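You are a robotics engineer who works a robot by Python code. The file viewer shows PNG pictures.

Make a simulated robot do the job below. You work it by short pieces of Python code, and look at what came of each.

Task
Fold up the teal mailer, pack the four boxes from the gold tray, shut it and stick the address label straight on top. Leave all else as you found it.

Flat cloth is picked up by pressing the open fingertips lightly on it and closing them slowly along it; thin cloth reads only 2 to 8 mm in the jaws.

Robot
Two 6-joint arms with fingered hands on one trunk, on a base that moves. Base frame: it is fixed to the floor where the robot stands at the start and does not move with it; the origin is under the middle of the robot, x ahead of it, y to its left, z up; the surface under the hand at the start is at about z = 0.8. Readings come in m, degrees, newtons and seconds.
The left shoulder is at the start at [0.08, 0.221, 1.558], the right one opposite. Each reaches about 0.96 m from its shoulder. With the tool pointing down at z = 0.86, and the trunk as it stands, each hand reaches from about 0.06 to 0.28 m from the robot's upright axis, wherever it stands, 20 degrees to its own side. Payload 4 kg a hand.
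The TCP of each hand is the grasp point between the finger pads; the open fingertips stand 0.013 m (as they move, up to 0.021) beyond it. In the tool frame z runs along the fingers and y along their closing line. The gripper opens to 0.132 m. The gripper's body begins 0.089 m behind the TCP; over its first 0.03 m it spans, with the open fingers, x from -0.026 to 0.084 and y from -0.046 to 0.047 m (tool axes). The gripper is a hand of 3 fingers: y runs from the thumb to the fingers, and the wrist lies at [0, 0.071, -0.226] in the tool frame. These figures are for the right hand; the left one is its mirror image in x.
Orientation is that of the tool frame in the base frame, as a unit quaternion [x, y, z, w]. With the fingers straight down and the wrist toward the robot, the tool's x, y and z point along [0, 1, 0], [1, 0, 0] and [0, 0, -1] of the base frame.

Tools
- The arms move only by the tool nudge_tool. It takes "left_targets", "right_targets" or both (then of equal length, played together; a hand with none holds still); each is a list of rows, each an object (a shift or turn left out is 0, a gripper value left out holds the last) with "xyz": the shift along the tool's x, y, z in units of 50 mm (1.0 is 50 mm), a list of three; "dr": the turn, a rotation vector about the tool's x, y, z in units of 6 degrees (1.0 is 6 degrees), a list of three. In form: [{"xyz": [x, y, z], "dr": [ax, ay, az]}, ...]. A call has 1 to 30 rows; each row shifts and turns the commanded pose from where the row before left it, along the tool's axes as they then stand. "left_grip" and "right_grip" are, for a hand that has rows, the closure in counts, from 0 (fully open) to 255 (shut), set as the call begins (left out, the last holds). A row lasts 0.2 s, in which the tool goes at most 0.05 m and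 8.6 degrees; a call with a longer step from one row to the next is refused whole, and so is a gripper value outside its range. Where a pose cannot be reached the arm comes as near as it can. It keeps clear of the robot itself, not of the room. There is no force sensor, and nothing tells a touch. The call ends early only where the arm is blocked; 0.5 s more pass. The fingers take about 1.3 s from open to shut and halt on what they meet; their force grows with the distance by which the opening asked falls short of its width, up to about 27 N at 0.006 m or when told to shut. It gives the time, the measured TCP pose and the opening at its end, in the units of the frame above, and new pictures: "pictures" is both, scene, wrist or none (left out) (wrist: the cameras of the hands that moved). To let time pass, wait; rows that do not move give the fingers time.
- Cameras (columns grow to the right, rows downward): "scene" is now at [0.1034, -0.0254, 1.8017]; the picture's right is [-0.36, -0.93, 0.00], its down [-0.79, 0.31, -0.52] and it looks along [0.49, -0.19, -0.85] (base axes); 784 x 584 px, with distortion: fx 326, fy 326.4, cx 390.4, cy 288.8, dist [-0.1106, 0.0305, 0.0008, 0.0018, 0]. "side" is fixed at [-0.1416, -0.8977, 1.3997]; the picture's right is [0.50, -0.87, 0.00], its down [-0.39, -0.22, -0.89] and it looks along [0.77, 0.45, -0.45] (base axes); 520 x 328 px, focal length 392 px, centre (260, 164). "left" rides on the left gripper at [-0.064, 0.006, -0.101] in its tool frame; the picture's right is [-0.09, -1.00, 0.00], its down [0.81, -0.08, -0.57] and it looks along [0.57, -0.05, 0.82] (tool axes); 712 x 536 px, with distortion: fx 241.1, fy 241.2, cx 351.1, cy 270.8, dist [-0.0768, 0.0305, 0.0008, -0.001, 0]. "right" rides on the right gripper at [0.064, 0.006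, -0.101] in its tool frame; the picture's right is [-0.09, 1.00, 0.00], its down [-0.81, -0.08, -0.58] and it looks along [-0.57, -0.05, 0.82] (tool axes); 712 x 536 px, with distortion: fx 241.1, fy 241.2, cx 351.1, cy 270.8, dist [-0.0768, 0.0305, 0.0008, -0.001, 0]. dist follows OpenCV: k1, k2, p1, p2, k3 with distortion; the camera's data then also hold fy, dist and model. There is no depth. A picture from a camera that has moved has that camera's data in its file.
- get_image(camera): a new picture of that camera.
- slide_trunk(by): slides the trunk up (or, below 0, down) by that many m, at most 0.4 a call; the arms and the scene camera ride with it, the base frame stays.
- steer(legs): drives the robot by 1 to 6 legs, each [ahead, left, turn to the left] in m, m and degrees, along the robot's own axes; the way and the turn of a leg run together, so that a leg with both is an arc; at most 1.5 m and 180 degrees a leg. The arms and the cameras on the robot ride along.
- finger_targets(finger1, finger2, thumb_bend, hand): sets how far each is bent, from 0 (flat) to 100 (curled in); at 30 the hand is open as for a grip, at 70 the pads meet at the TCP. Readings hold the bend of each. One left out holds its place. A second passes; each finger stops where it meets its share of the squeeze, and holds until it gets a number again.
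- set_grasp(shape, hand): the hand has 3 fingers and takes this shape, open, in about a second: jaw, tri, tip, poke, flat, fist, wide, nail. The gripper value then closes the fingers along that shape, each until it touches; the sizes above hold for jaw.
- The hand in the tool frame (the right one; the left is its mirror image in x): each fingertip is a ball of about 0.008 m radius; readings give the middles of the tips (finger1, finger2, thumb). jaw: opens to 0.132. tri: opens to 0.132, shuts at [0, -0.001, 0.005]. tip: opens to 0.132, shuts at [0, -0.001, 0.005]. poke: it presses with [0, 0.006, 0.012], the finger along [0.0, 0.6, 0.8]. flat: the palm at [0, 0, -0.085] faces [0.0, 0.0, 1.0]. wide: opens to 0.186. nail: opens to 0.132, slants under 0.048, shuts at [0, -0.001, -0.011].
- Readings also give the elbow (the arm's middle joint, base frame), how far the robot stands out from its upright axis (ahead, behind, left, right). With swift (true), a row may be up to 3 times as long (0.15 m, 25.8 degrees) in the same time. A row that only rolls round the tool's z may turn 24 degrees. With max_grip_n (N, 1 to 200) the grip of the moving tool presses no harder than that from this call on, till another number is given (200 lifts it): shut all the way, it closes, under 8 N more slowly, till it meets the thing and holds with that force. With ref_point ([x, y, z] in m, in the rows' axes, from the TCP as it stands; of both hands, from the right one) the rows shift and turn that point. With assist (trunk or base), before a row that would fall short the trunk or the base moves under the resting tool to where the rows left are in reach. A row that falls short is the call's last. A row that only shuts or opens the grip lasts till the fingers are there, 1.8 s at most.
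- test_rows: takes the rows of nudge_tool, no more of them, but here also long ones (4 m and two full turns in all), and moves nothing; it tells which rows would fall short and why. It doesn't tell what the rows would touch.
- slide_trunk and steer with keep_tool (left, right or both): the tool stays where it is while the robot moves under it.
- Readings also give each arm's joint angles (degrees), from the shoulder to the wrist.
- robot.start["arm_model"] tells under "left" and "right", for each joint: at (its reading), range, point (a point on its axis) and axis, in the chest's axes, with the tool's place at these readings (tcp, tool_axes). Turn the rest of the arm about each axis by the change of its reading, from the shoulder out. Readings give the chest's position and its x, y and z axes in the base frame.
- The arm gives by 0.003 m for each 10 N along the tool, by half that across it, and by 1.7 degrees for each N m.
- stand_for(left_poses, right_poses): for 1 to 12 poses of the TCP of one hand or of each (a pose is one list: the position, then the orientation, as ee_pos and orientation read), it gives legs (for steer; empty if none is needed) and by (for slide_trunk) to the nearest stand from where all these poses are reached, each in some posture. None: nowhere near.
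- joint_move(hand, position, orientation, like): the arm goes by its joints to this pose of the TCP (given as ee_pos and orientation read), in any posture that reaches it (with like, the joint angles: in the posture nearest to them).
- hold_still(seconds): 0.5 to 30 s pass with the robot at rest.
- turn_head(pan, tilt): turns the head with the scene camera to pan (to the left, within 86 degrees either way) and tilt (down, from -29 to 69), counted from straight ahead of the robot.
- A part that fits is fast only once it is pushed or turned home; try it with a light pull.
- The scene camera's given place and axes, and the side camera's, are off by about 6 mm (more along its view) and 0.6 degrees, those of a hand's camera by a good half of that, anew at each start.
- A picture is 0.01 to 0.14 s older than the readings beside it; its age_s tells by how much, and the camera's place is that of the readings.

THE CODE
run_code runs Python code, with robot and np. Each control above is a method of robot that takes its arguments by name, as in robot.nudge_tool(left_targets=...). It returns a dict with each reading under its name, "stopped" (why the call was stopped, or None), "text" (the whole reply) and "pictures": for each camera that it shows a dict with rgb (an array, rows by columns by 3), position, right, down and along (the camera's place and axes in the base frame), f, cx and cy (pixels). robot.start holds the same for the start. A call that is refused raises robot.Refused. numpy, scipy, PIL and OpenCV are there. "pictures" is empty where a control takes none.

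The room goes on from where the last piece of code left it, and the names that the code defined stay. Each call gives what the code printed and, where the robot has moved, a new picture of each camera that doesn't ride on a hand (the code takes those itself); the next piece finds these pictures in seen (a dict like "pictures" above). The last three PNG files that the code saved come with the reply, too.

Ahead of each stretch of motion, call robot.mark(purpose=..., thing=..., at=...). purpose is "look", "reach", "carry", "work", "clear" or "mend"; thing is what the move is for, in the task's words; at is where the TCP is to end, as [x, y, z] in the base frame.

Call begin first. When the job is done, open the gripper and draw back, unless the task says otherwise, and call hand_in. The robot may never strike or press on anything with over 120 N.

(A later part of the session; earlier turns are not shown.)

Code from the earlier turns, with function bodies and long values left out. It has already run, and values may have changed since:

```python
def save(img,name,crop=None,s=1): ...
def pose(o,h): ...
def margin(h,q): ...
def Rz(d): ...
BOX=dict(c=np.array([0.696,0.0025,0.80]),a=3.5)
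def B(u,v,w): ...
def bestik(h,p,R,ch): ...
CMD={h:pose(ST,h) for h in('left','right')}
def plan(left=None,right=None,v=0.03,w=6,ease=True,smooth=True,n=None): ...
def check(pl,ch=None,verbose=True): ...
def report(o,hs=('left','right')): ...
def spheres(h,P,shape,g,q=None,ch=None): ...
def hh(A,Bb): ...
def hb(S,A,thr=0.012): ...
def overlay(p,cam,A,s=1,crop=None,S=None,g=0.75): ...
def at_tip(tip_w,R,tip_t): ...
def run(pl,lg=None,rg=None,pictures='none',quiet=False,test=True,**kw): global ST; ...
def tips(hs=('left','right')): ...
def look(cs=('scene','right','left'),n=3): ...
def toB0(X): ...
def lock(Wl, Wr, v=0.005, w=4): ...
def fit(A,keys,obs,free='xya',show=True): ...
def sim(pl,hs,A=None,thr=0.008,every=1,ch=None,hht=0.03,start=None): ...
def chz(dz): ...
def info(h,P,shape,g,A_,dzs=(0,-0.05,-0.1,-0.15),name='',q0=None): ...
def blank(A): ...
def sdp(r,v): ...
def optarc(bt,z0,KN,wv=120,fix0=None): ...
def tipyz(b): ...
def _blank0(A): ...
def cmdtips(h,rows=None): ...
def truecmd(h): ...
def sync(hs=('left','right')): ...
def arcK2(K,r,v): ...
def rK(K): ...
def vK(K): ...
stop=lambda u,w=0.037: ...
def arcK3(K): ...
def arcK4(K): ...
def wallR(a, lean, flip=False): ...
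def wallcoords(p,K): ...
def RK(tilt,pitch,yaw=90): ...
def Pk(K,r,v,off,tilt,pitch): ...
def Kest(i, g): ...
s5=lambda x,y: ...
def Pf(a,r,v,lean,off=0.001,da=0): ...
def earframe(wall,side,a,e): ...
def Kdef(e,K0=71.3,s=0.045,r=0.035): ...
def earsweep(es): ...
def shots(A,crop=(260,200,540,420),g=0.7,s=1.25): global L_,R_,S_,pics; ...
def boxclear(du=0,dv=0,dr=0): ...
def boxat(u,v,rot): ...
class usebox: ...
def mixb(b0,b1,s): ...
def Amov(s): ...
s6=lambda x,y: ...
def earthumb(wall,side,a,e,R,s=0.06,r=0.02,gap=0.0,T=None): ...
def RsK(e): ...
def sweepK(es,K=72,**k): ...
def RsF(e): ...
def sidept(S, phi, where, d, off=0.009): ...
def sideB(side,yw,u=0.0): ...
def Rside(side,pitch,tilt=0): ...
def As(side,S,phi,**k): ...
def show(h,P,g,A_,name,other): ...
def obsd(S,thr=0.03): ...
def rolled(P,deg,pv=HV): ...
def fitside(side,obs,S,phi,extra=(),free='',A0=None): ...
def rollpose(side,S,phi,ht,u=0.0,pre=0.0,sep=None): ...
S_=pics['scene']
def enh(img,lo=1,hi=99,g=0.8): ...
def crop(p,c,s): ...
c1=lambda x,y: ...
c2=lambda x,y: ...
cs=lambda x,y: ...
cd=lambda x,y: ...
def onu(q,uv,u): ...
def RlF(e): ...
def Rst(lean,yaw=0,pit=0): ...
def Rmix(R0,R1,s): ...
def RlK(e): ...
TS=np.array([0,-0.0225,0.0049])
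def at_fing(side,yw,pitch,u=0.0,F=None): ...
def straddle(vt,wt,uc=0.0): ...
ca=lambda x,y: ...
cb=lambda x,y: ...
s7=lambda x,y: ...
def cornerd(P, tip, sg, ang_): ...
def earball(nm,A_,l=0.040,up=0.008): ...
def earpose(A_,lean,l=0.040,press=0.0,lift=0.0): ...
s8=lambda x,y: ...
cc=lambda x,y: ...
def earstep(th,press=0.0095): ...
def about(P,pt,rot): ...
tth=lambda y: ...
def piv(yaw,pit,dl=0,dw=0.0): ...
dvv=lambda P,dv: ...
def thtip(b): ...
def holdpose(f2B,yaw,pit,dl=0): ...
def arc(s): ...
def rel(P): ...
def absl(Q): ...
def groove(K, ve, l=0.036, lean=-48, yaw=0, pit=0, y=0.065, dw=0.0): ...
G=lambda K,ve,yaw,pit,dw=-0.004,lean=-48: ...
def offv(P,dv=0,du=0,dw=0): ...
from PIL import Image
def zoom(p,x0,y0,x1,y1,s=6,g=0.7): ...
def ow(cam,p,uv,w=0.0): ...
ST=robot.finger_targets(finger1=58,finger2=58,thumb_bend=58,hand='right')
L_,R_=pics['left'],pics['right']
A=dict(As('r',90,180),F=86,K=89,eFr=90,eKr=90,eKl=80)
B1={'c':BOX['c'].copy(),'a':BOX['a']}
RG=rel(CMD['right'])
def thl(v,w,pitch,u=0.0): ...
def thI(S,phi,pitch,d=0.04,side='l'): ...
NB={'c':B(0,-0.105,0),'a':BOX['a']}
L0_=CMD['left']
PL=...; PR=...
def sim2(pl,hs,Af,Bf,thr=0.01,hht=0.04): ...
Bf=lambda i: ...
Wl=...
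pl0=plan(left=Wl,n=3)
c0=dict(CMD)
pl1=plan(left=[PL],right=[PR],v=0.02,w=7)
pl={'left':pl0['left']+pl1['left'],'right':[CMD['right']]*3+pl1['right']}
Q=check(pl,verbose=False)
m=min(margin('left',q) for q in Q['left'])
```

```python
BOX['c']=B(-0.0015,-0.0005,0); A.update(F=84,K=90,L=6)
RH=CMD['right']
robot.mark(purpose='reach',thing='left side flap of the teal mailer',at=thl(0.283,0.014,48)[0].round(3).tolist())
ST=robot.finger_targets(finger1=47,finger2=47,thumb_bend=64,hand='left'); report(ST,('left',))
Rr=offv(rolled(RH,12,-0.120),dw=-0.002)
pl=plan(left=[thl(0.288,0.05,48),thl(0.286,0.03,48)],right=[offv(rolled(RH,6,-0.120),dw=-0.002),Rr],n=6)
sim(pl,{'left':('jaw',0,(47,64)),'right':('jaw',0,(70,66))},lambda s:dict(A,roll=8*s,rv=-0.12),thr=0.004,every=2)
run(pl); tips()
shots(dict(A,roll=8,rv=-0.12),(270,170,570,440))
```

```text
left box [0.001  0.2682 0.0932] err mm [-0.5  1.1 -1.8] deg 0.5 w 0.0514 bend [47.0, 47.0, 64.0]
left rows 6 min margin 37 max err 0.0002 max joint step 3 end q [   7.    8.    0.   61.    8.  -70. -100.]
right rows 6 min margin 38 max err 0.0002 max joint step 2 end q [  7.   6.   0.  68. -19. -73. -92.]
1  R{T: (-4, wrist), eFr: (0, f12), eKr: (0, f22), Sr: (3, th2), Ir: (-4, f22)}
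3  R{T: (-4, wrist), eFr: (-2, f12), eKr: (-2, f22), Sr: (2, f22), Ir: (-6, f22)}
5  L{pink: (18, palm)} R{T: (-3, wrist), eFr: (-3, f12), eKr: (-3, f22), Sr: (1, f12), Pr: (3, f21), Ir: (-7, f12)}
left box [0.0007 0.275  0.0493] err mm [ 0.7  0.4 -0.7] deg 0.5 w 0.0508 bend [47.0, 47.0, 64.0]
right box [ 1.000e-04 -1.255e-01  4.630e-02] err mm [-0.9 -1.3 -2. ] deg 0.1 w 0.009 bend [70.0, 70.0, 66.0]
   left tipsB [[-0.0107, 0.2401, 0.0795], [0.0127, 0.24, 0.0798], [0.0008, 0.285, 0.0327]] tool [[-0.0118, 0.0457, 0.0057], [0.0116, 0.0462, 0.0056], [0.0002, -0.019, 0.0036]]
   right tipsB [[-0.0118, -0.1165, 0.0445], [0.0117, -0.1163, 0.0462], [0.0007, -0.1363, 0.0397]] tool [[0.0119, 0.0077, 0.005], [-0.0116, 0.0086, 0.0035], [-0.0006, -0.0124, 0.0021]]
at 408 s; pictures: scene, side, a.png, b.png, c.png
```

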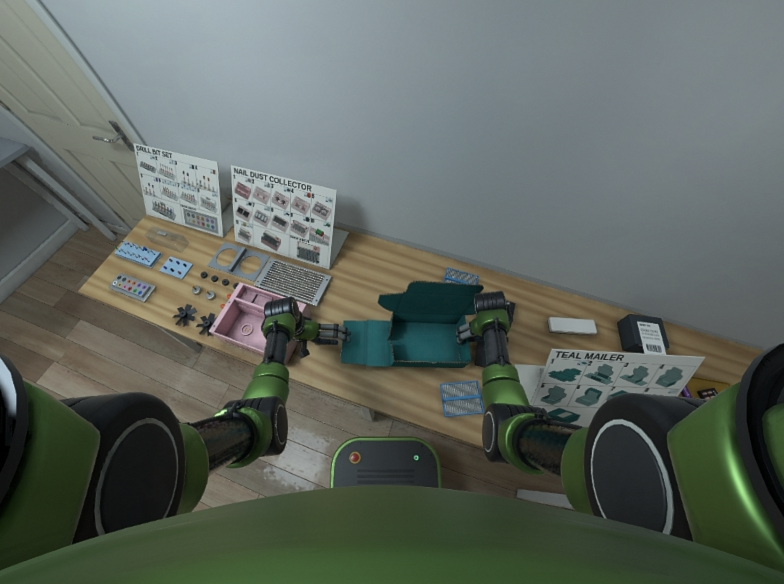

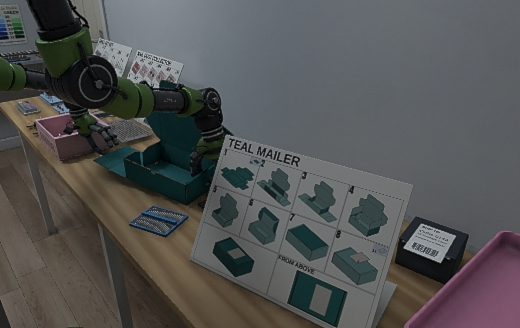

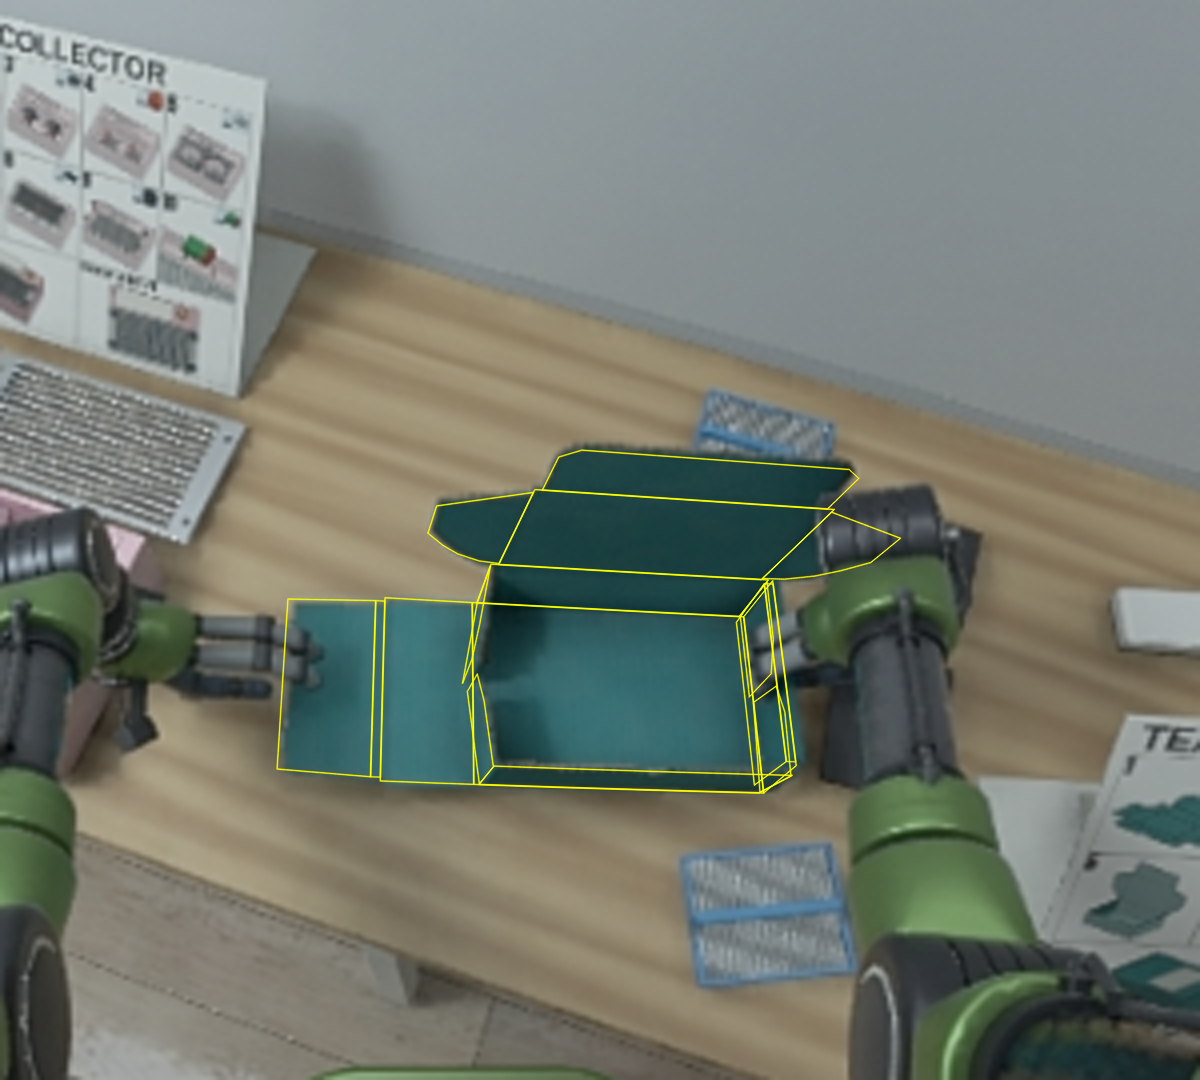

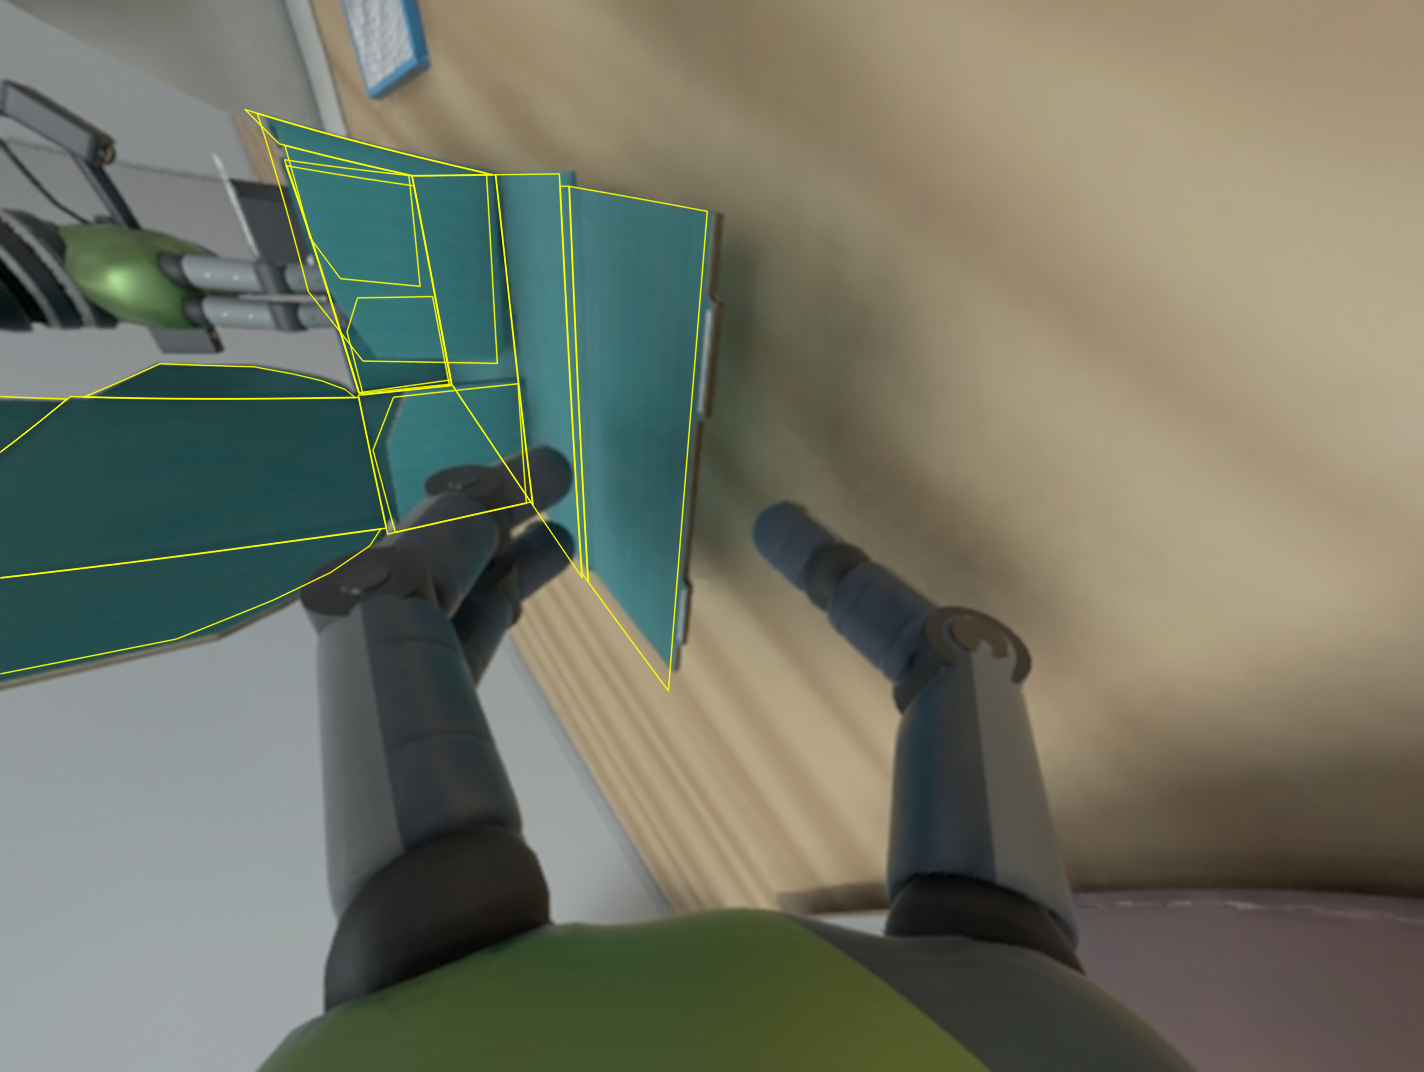

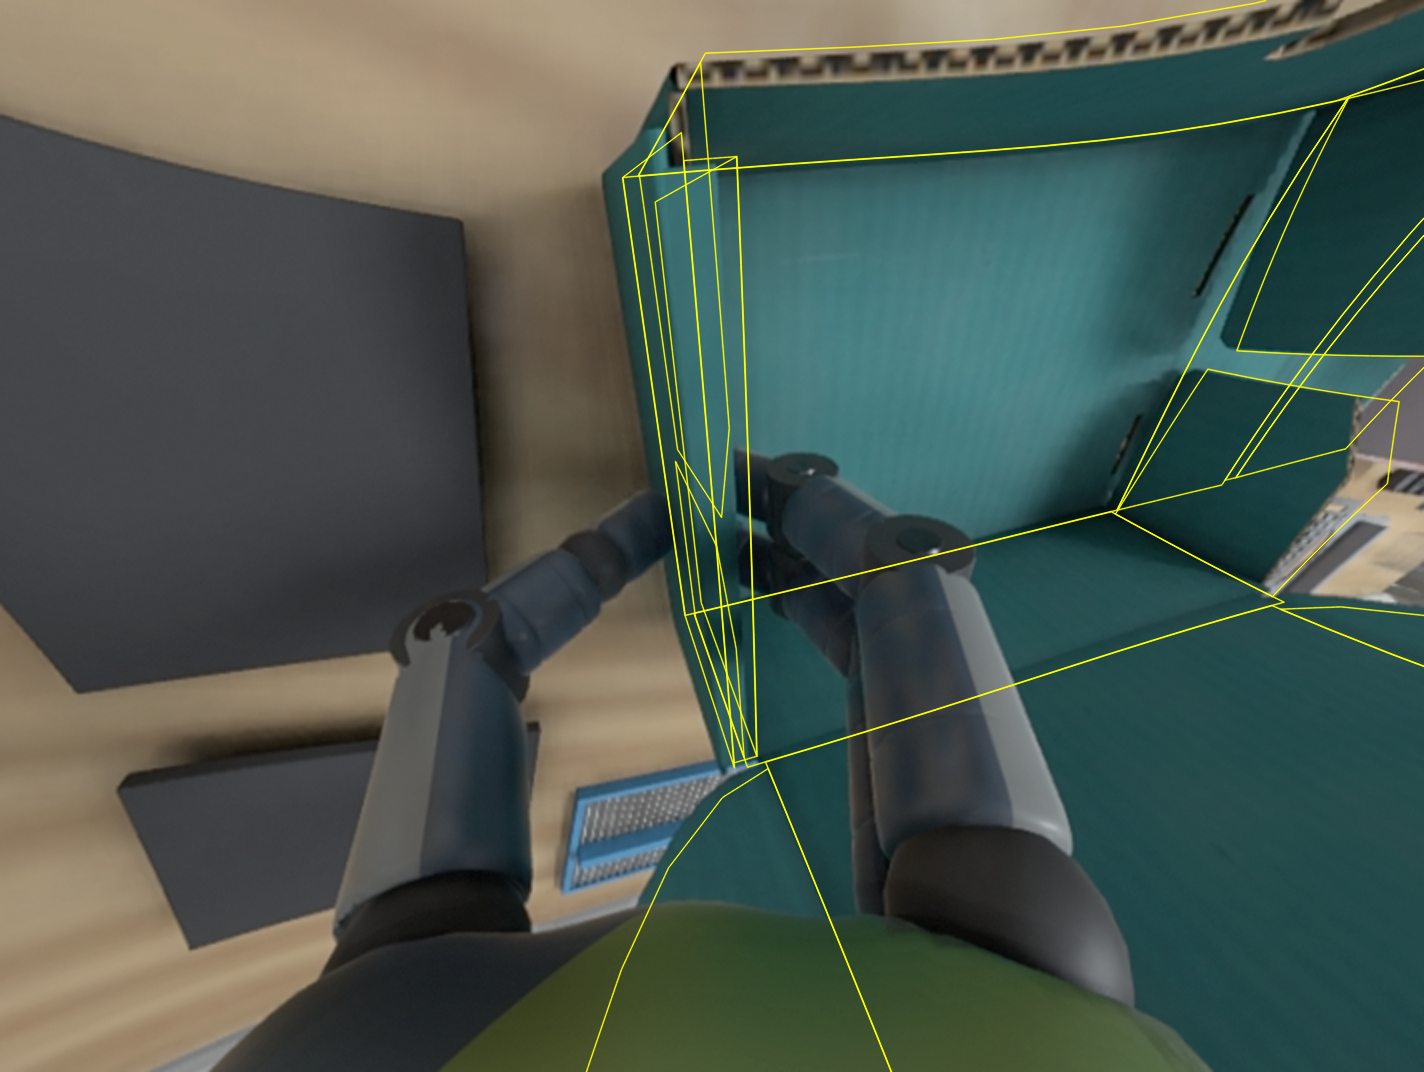

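```python
TS0=TS.copy(); TS=np.array([0,-0.0205,0.004])   # left thumb, lightly loaded
Wl=[thl(0.265,0.022,48),thl(0.234,0.022,50),thI(22,6,55),thI(34,11,57),thI(45,17,60),thI(58,24,64),thI(68,30,68)]
R0_=offv(rolled(RH,-2,-0.120),dw=-0.002)
Wr=[Rr,Rr,offv(rolled(RH,3,-0.120),dw=-0.002),R0_,R0_,R0_,R0_]
pl=lock(Wl,Wr,v=0.012,w=3.5); print(len(pl['left']))
sim({'left':pl['left']},{'left':('jaw',0,(47,64)),'right':('jaw',0,(70,66))},None,every=2)
robot.mark(purpose='work',thing='left side wall of the teal mailer',at=Wl[-1][0].round(3).tolist())
run(pl); tips()
A=As('l',74,18)
shots(A,(270,170,570,440))
```

```text
20
left rows 20 min margin 38 max err 0.0002 max joint step 2 end q [ -2.   5.   0.  70.  29. -76. -95.]
left box [0.0004 0.1469 0.1357] err mm [0.4 1.9 0.6] deg 0.6 w 0.0523 bend [47.0, 47.0, 63.0]
right box [-0.0005 -0.1147  0.0474] err mm [-1.5 -3.2 -0.4] deg 0.2 w 0.0089 bend [72.0, 72.0, 66.0]
   left tipsB [[-0.011, 0.1241, 0.1758], [0.0124, 0.1241, 0.1761], [-0.0002, 0.1509, 0.1155]] tool [[-0.0118, 0.0457, 0.0057], [0.0116, 0.0462, 0.0056], [-0.0004, -0.0202, 0.004]]
   right tipsB [[-0.0127, -0.1109, 0.0455], [0.0116, -0.1108, 0.0465], [0.0001, -0.1316, 0.0409]] tool [[0.0122, 0.0035, 0.0024], [-0.0121, 0.0038, 0.0014], [-0.0006, -0.0176, 0.004]]
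at 412 s; pictures: scene, side, a.png, b.png, c.png
```

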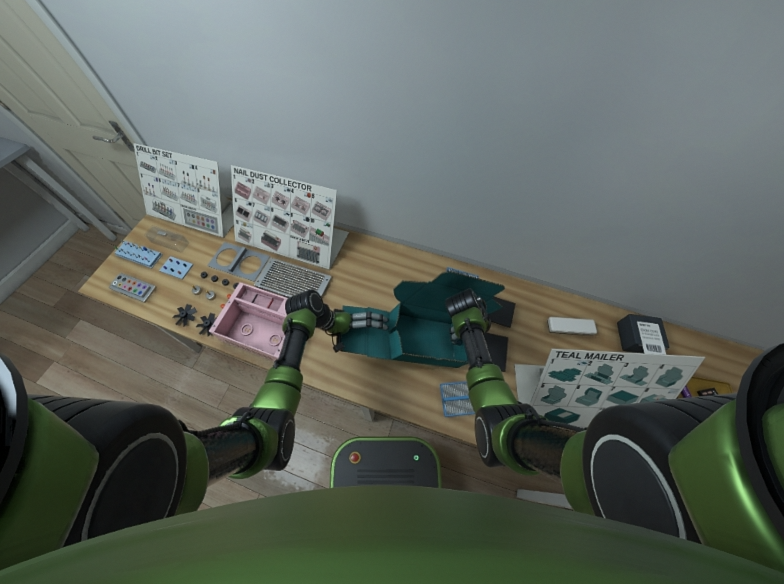

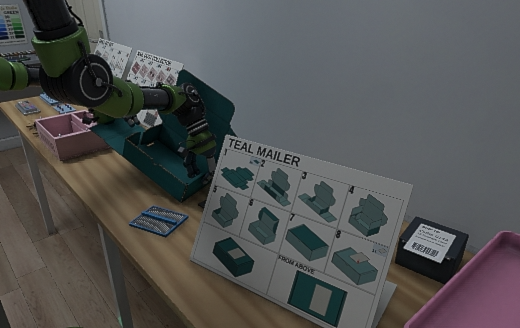

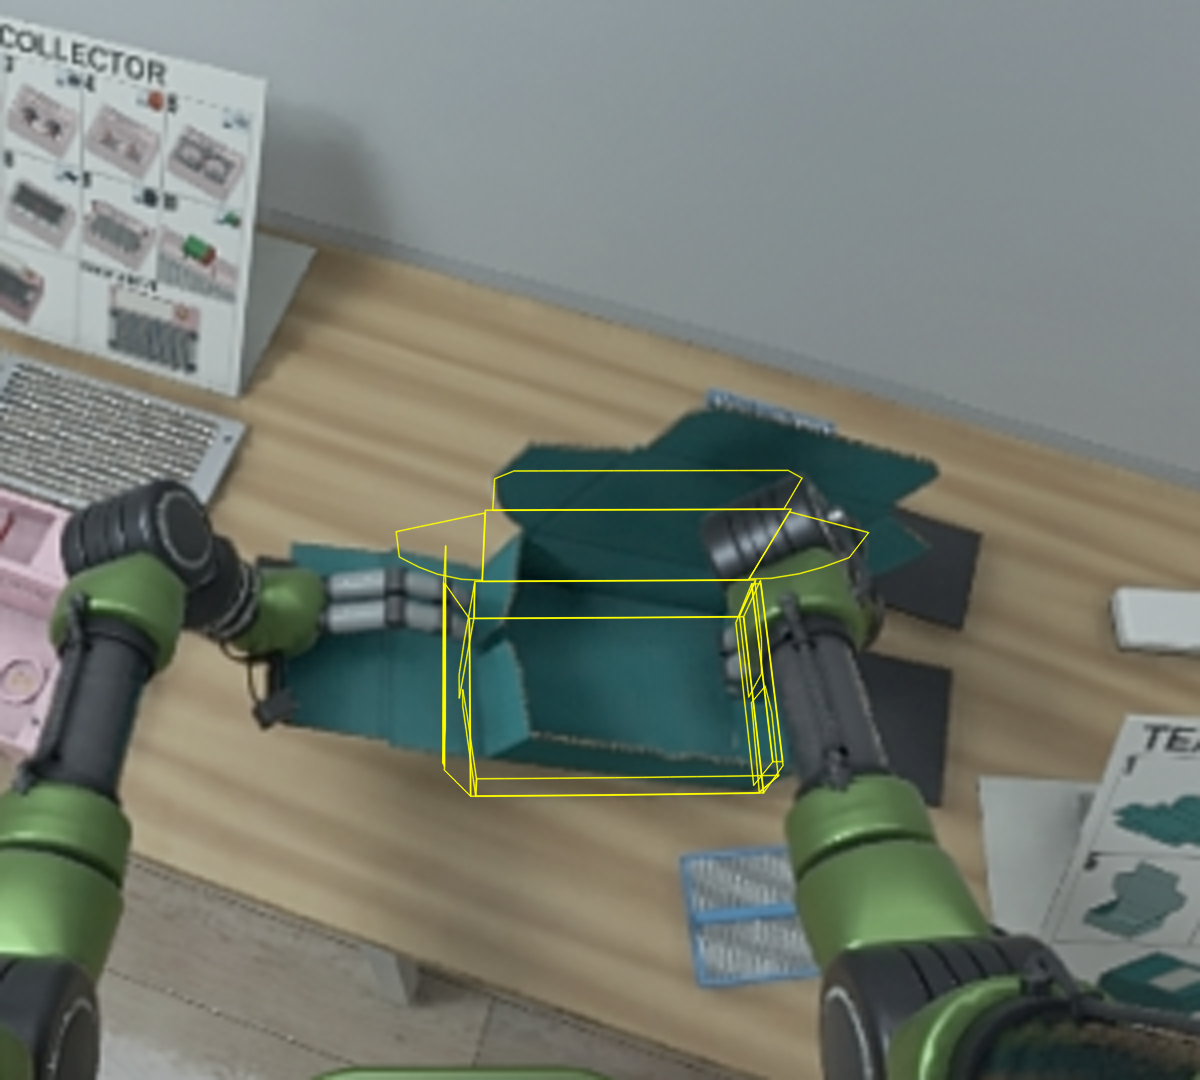

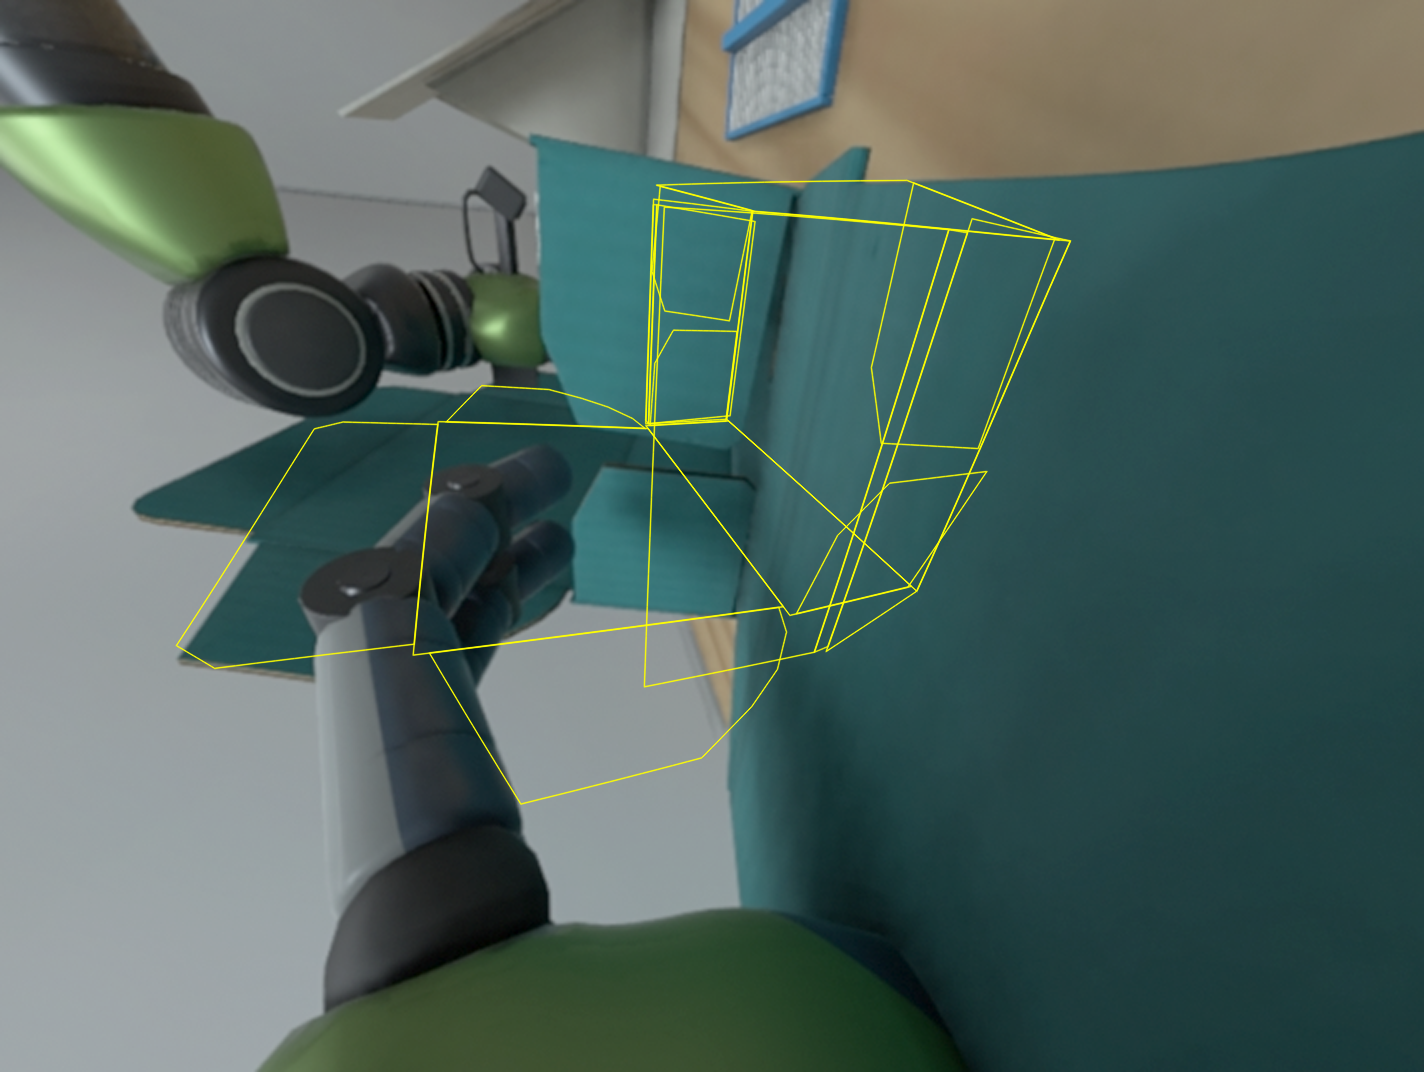

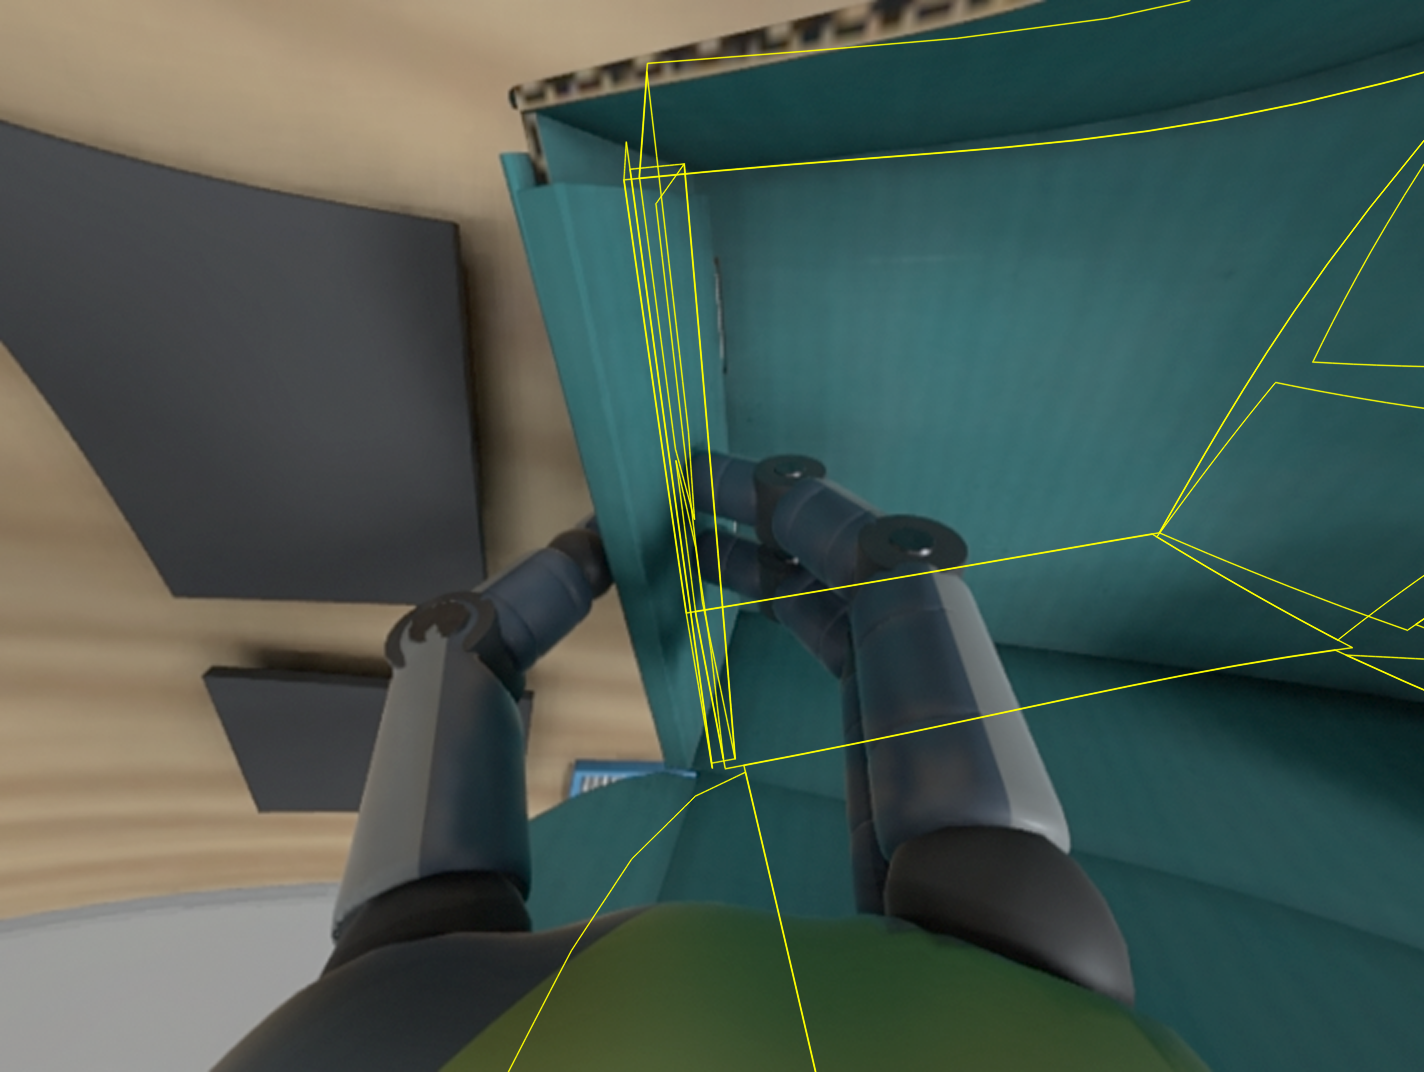

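```python
Pn=blank(dict(A,Sl=0,Pl=0,Il=0))
for k in('F','K','Sl','Il','eKl','eFl','base'): print(k,Pn[k].round(3).tolist())
save(crop(S_,(320,265,520,380),8),'a.png')
save(crop(L_,(250,50,470,330),5),'b.png')
sd=look(('side',))['side']
Image.fromarray(zoom(sd,70,60,250,210,9,0.55)).save('c.png')
```

```text
F [[-0.077, -0.114, 0.0], [-0.085, -0.114, 0.072], [-0.085, 0.114, 0.072], [-0.077, 0.114, 0.0]]
K [[0.077, -0.114, 0.0], [0.077, -0.114, 0.074], [0.077, 0.114, 0.074], [0.077, 0.114, 0.0]]
Sl [[-0.077, 0.118, 0.0], [-0.077, 0.19, 0.0], [0.077, 0.19, 0.0], [0.077, 0.118, 0.0]]
Il [[-0.074, 0.198, 0.0], [-0.071, 0.269, 0.0], [0.071, 0.269, 0.0], [0.074, 0.198, 0.0]]
eKl [[0.077, 0.114, 0.003], [0.005, 0.126, 0.003], [0.005, 0.126, 0.055], [0.028, 0.122, 0.068], [0.077, 0.114, 0.07]]
eFl [[-0.077, 0.114, 0.002], [-0.005, 0.123, 0.01], [-0.01, 0.123, 0.062], [-0.035, 0.12, 0.073], [-0.084, 0.114, 0.07]]
base [[-0.077, -0.118, 0.0], [0.077, -0.118, 0.0], [0.077, 0.118, 0.0], [-0.077, 0.118, 0.0]]
at 412 s; pictures: a.png, b.png, c.png
```

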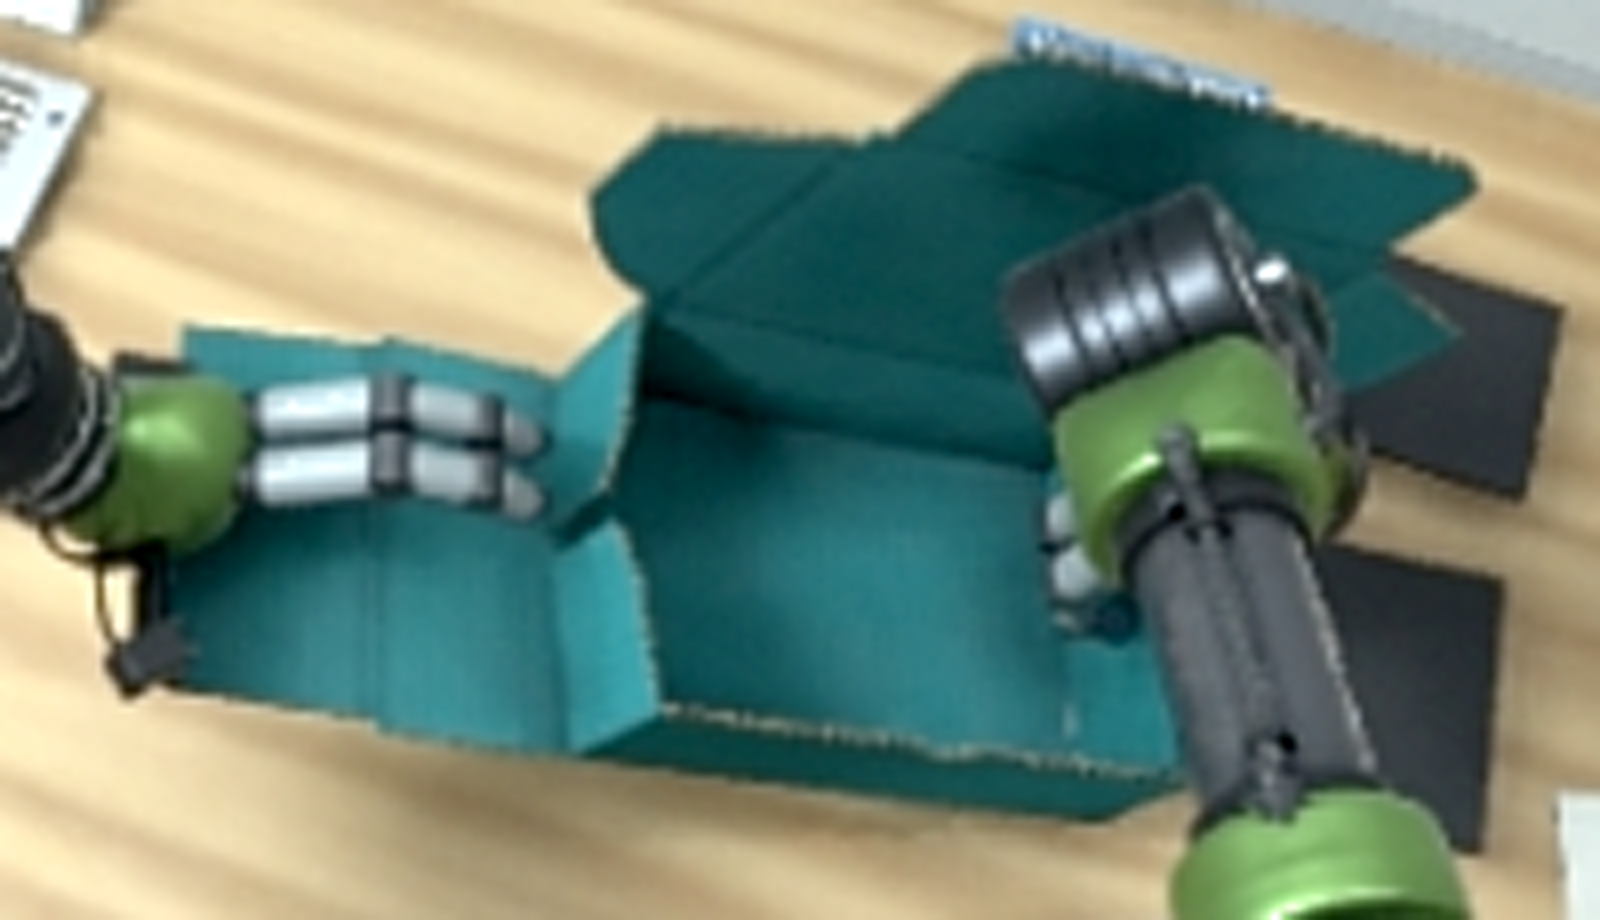

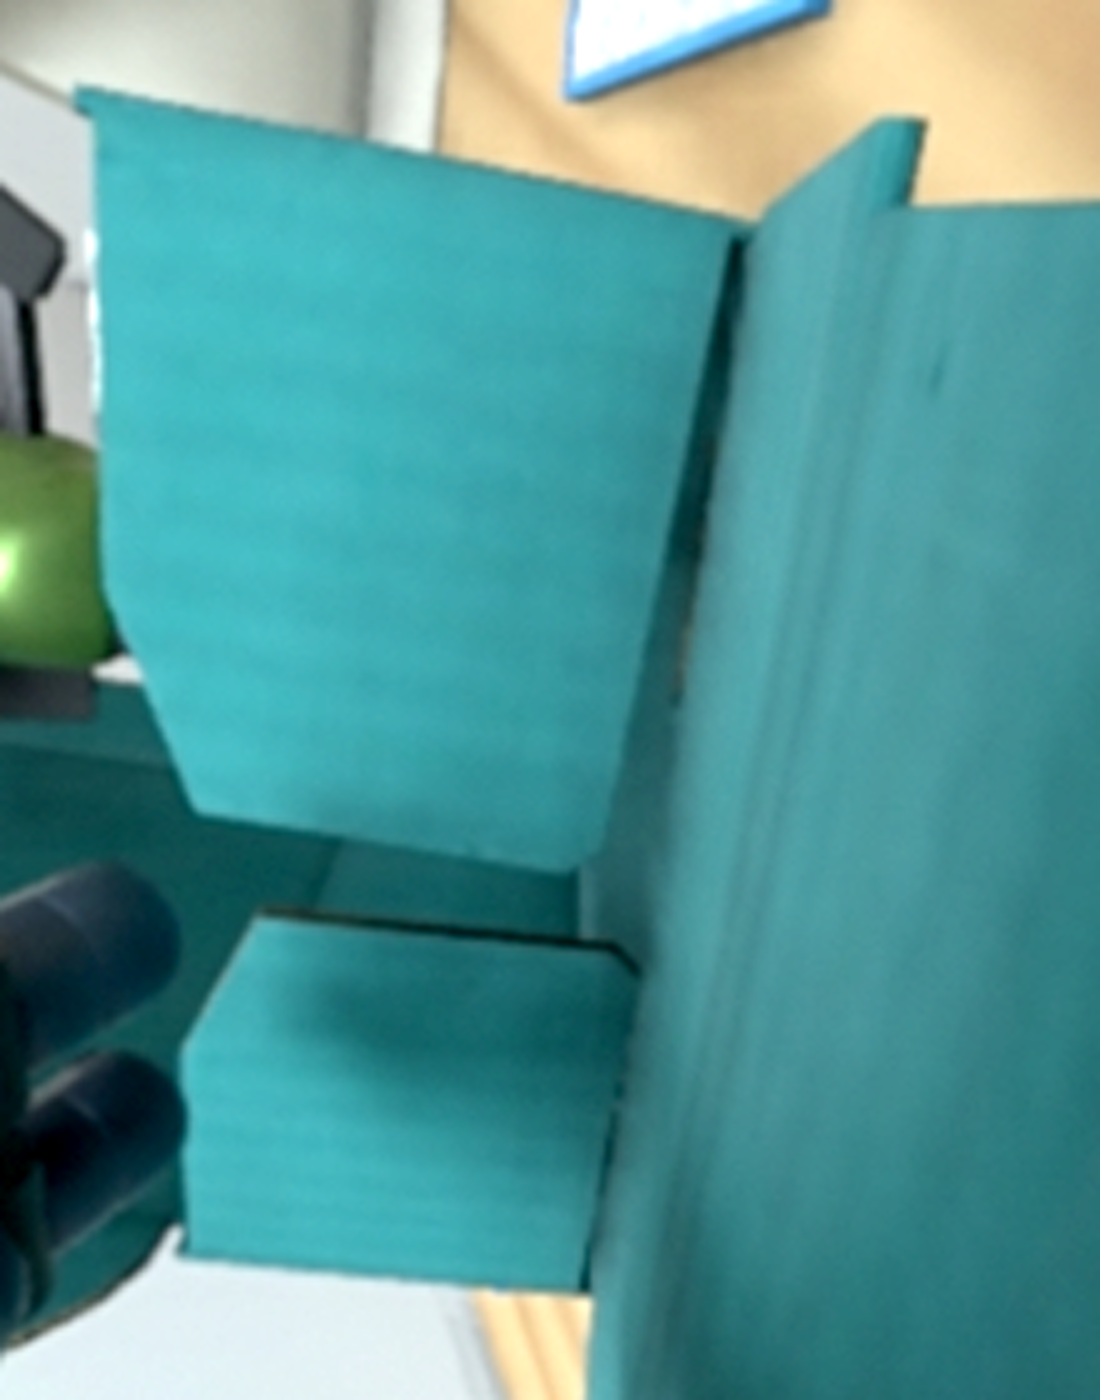

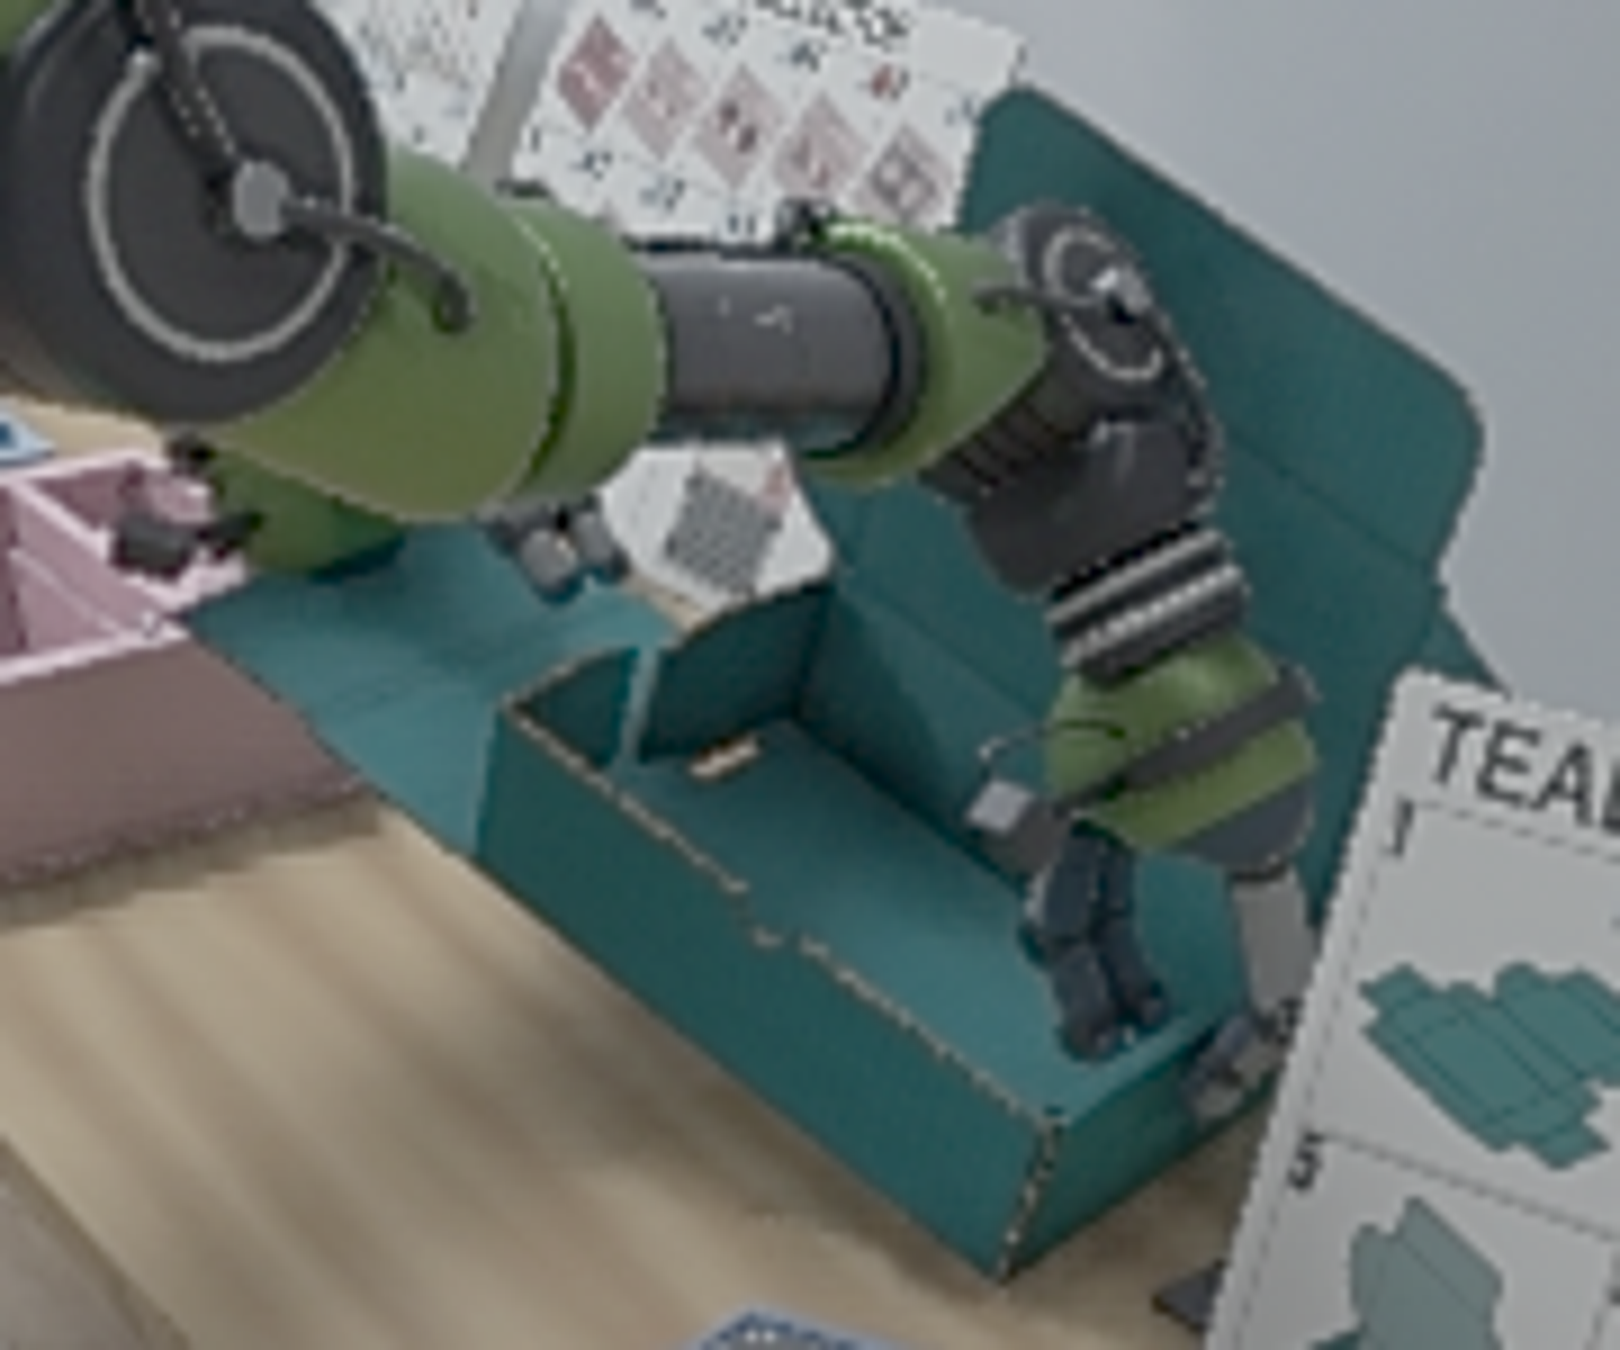

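```python
f8=lambda x,y:(320+x/8-0.44,265+y/8-0.44)
obs=[('scene',S_,k,f8(*p)) for k,p in [(('Il',1),(165,688)),(('Il',2),(185,325)),(('Sl',1),(378,730)),(('Sl',2),(385,340)),(('base',3),(578,755)),(('F',2),(662,705)),(('K',2),(645,300)),(('base',0),(1105,820)),(('base',2),(642,395)),(('Wl',0),(650,300))][:9]]
obs+=[('left',L_,('F',2),(250+78/5,50+92/5)),('left',L_,('Sl',1),(250+895/5,50+120/5)),('left',L_,('K',2),(250+180/5,50+1255/5)),('right',R_,('F',1),(522/2,110/2))]
BK={'c':BOX['c'].copy(),'a':BOX['a']}
A1=fit(dict(A,Sl=5,Pl=1,Il=1,roll=20,rv=-0.12),['roll','Sl','F','K'],obs,'xya')
print(toB0(BK['c']))
tips()
Sl_=spheres('left',pose(ST,'left'),'jaw',(47,63)); print(hb(Sl_,A1,0.02))
Sr_=spheres('right',pose(ST,'right'),'jaw',(72,66)); print(hb(Sr_,A1,0.02),obsd(Sr_))
print(blank(A1)['Il'].round(3))
save(overlay(S_,'scene',A1,4,(270,170,570,440)),'a.png'); save(overlay(L_,'left',A1,2,g=0.7),'b.png'); save(overlay(R_,'right',A1,2,g=0.7),'c.png')
```

```text
{'roll': 25.3, 'Sl': 1.5, 'F': 86.0, 'K': 87.1} box [-0.0602 -0.1027  0.    ] -2.49 res [  1.1  -0.6   1.   -1.6   0.5   0.4   0.2   0.2  -1.6   0.5   0.9   1.2
   0.9  -1.2  -1.6   0.6 -10.7  -2.2   0.9  -0.1   0.3  -0.1  -2.8  -0.1
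  -0.1   0.1]
[-0.05976261 -0.11812023  0.        ]
   left tipsB [[-0.0085, 0.1088, 0.1758], [0.0149, 0.1086, 0.1761], [0.0026, 0.1355, 0.1155]] tool [[-0.0118, 0.0457, 0.0057], [0.0116, 0.0462, 0.0056], [-0.0004, -0.0202, 0.004]]
   right tipsB [[-0.0128, -0.1262, 0.0455], [0.0115, -0.1263, 0.0465], [-0.0002, -0.147, 0.0409]] tool [[0.0122, 0.0035, 0.0024], [-0.0121, 0.0038, 0.0014], [-0.0006, -0.0176, 0.004]]
{'Sl': (-2, 'th2'), 'Pl': (15, 'th1'), 'Il': (-21, 'palm')}
{'L': (17, 'wrist'), 'T': (13, 'wrist'), 'eFr': (0, 'f12'), 'eKr': (0, 'f22'), 'Sr': (-1, 'th2'), 'Pr': (7, 'th1'), 'Ir': (-4, 'f22')} {}
[[-0.074  0.166  0.138]
 [-0.071  0.229  0.172]
 [ 0.071  0.229  0.172]
 [ 0.074  0.166  0.138]]
at 412 s; pictures: a.png, b.png, c.png
```

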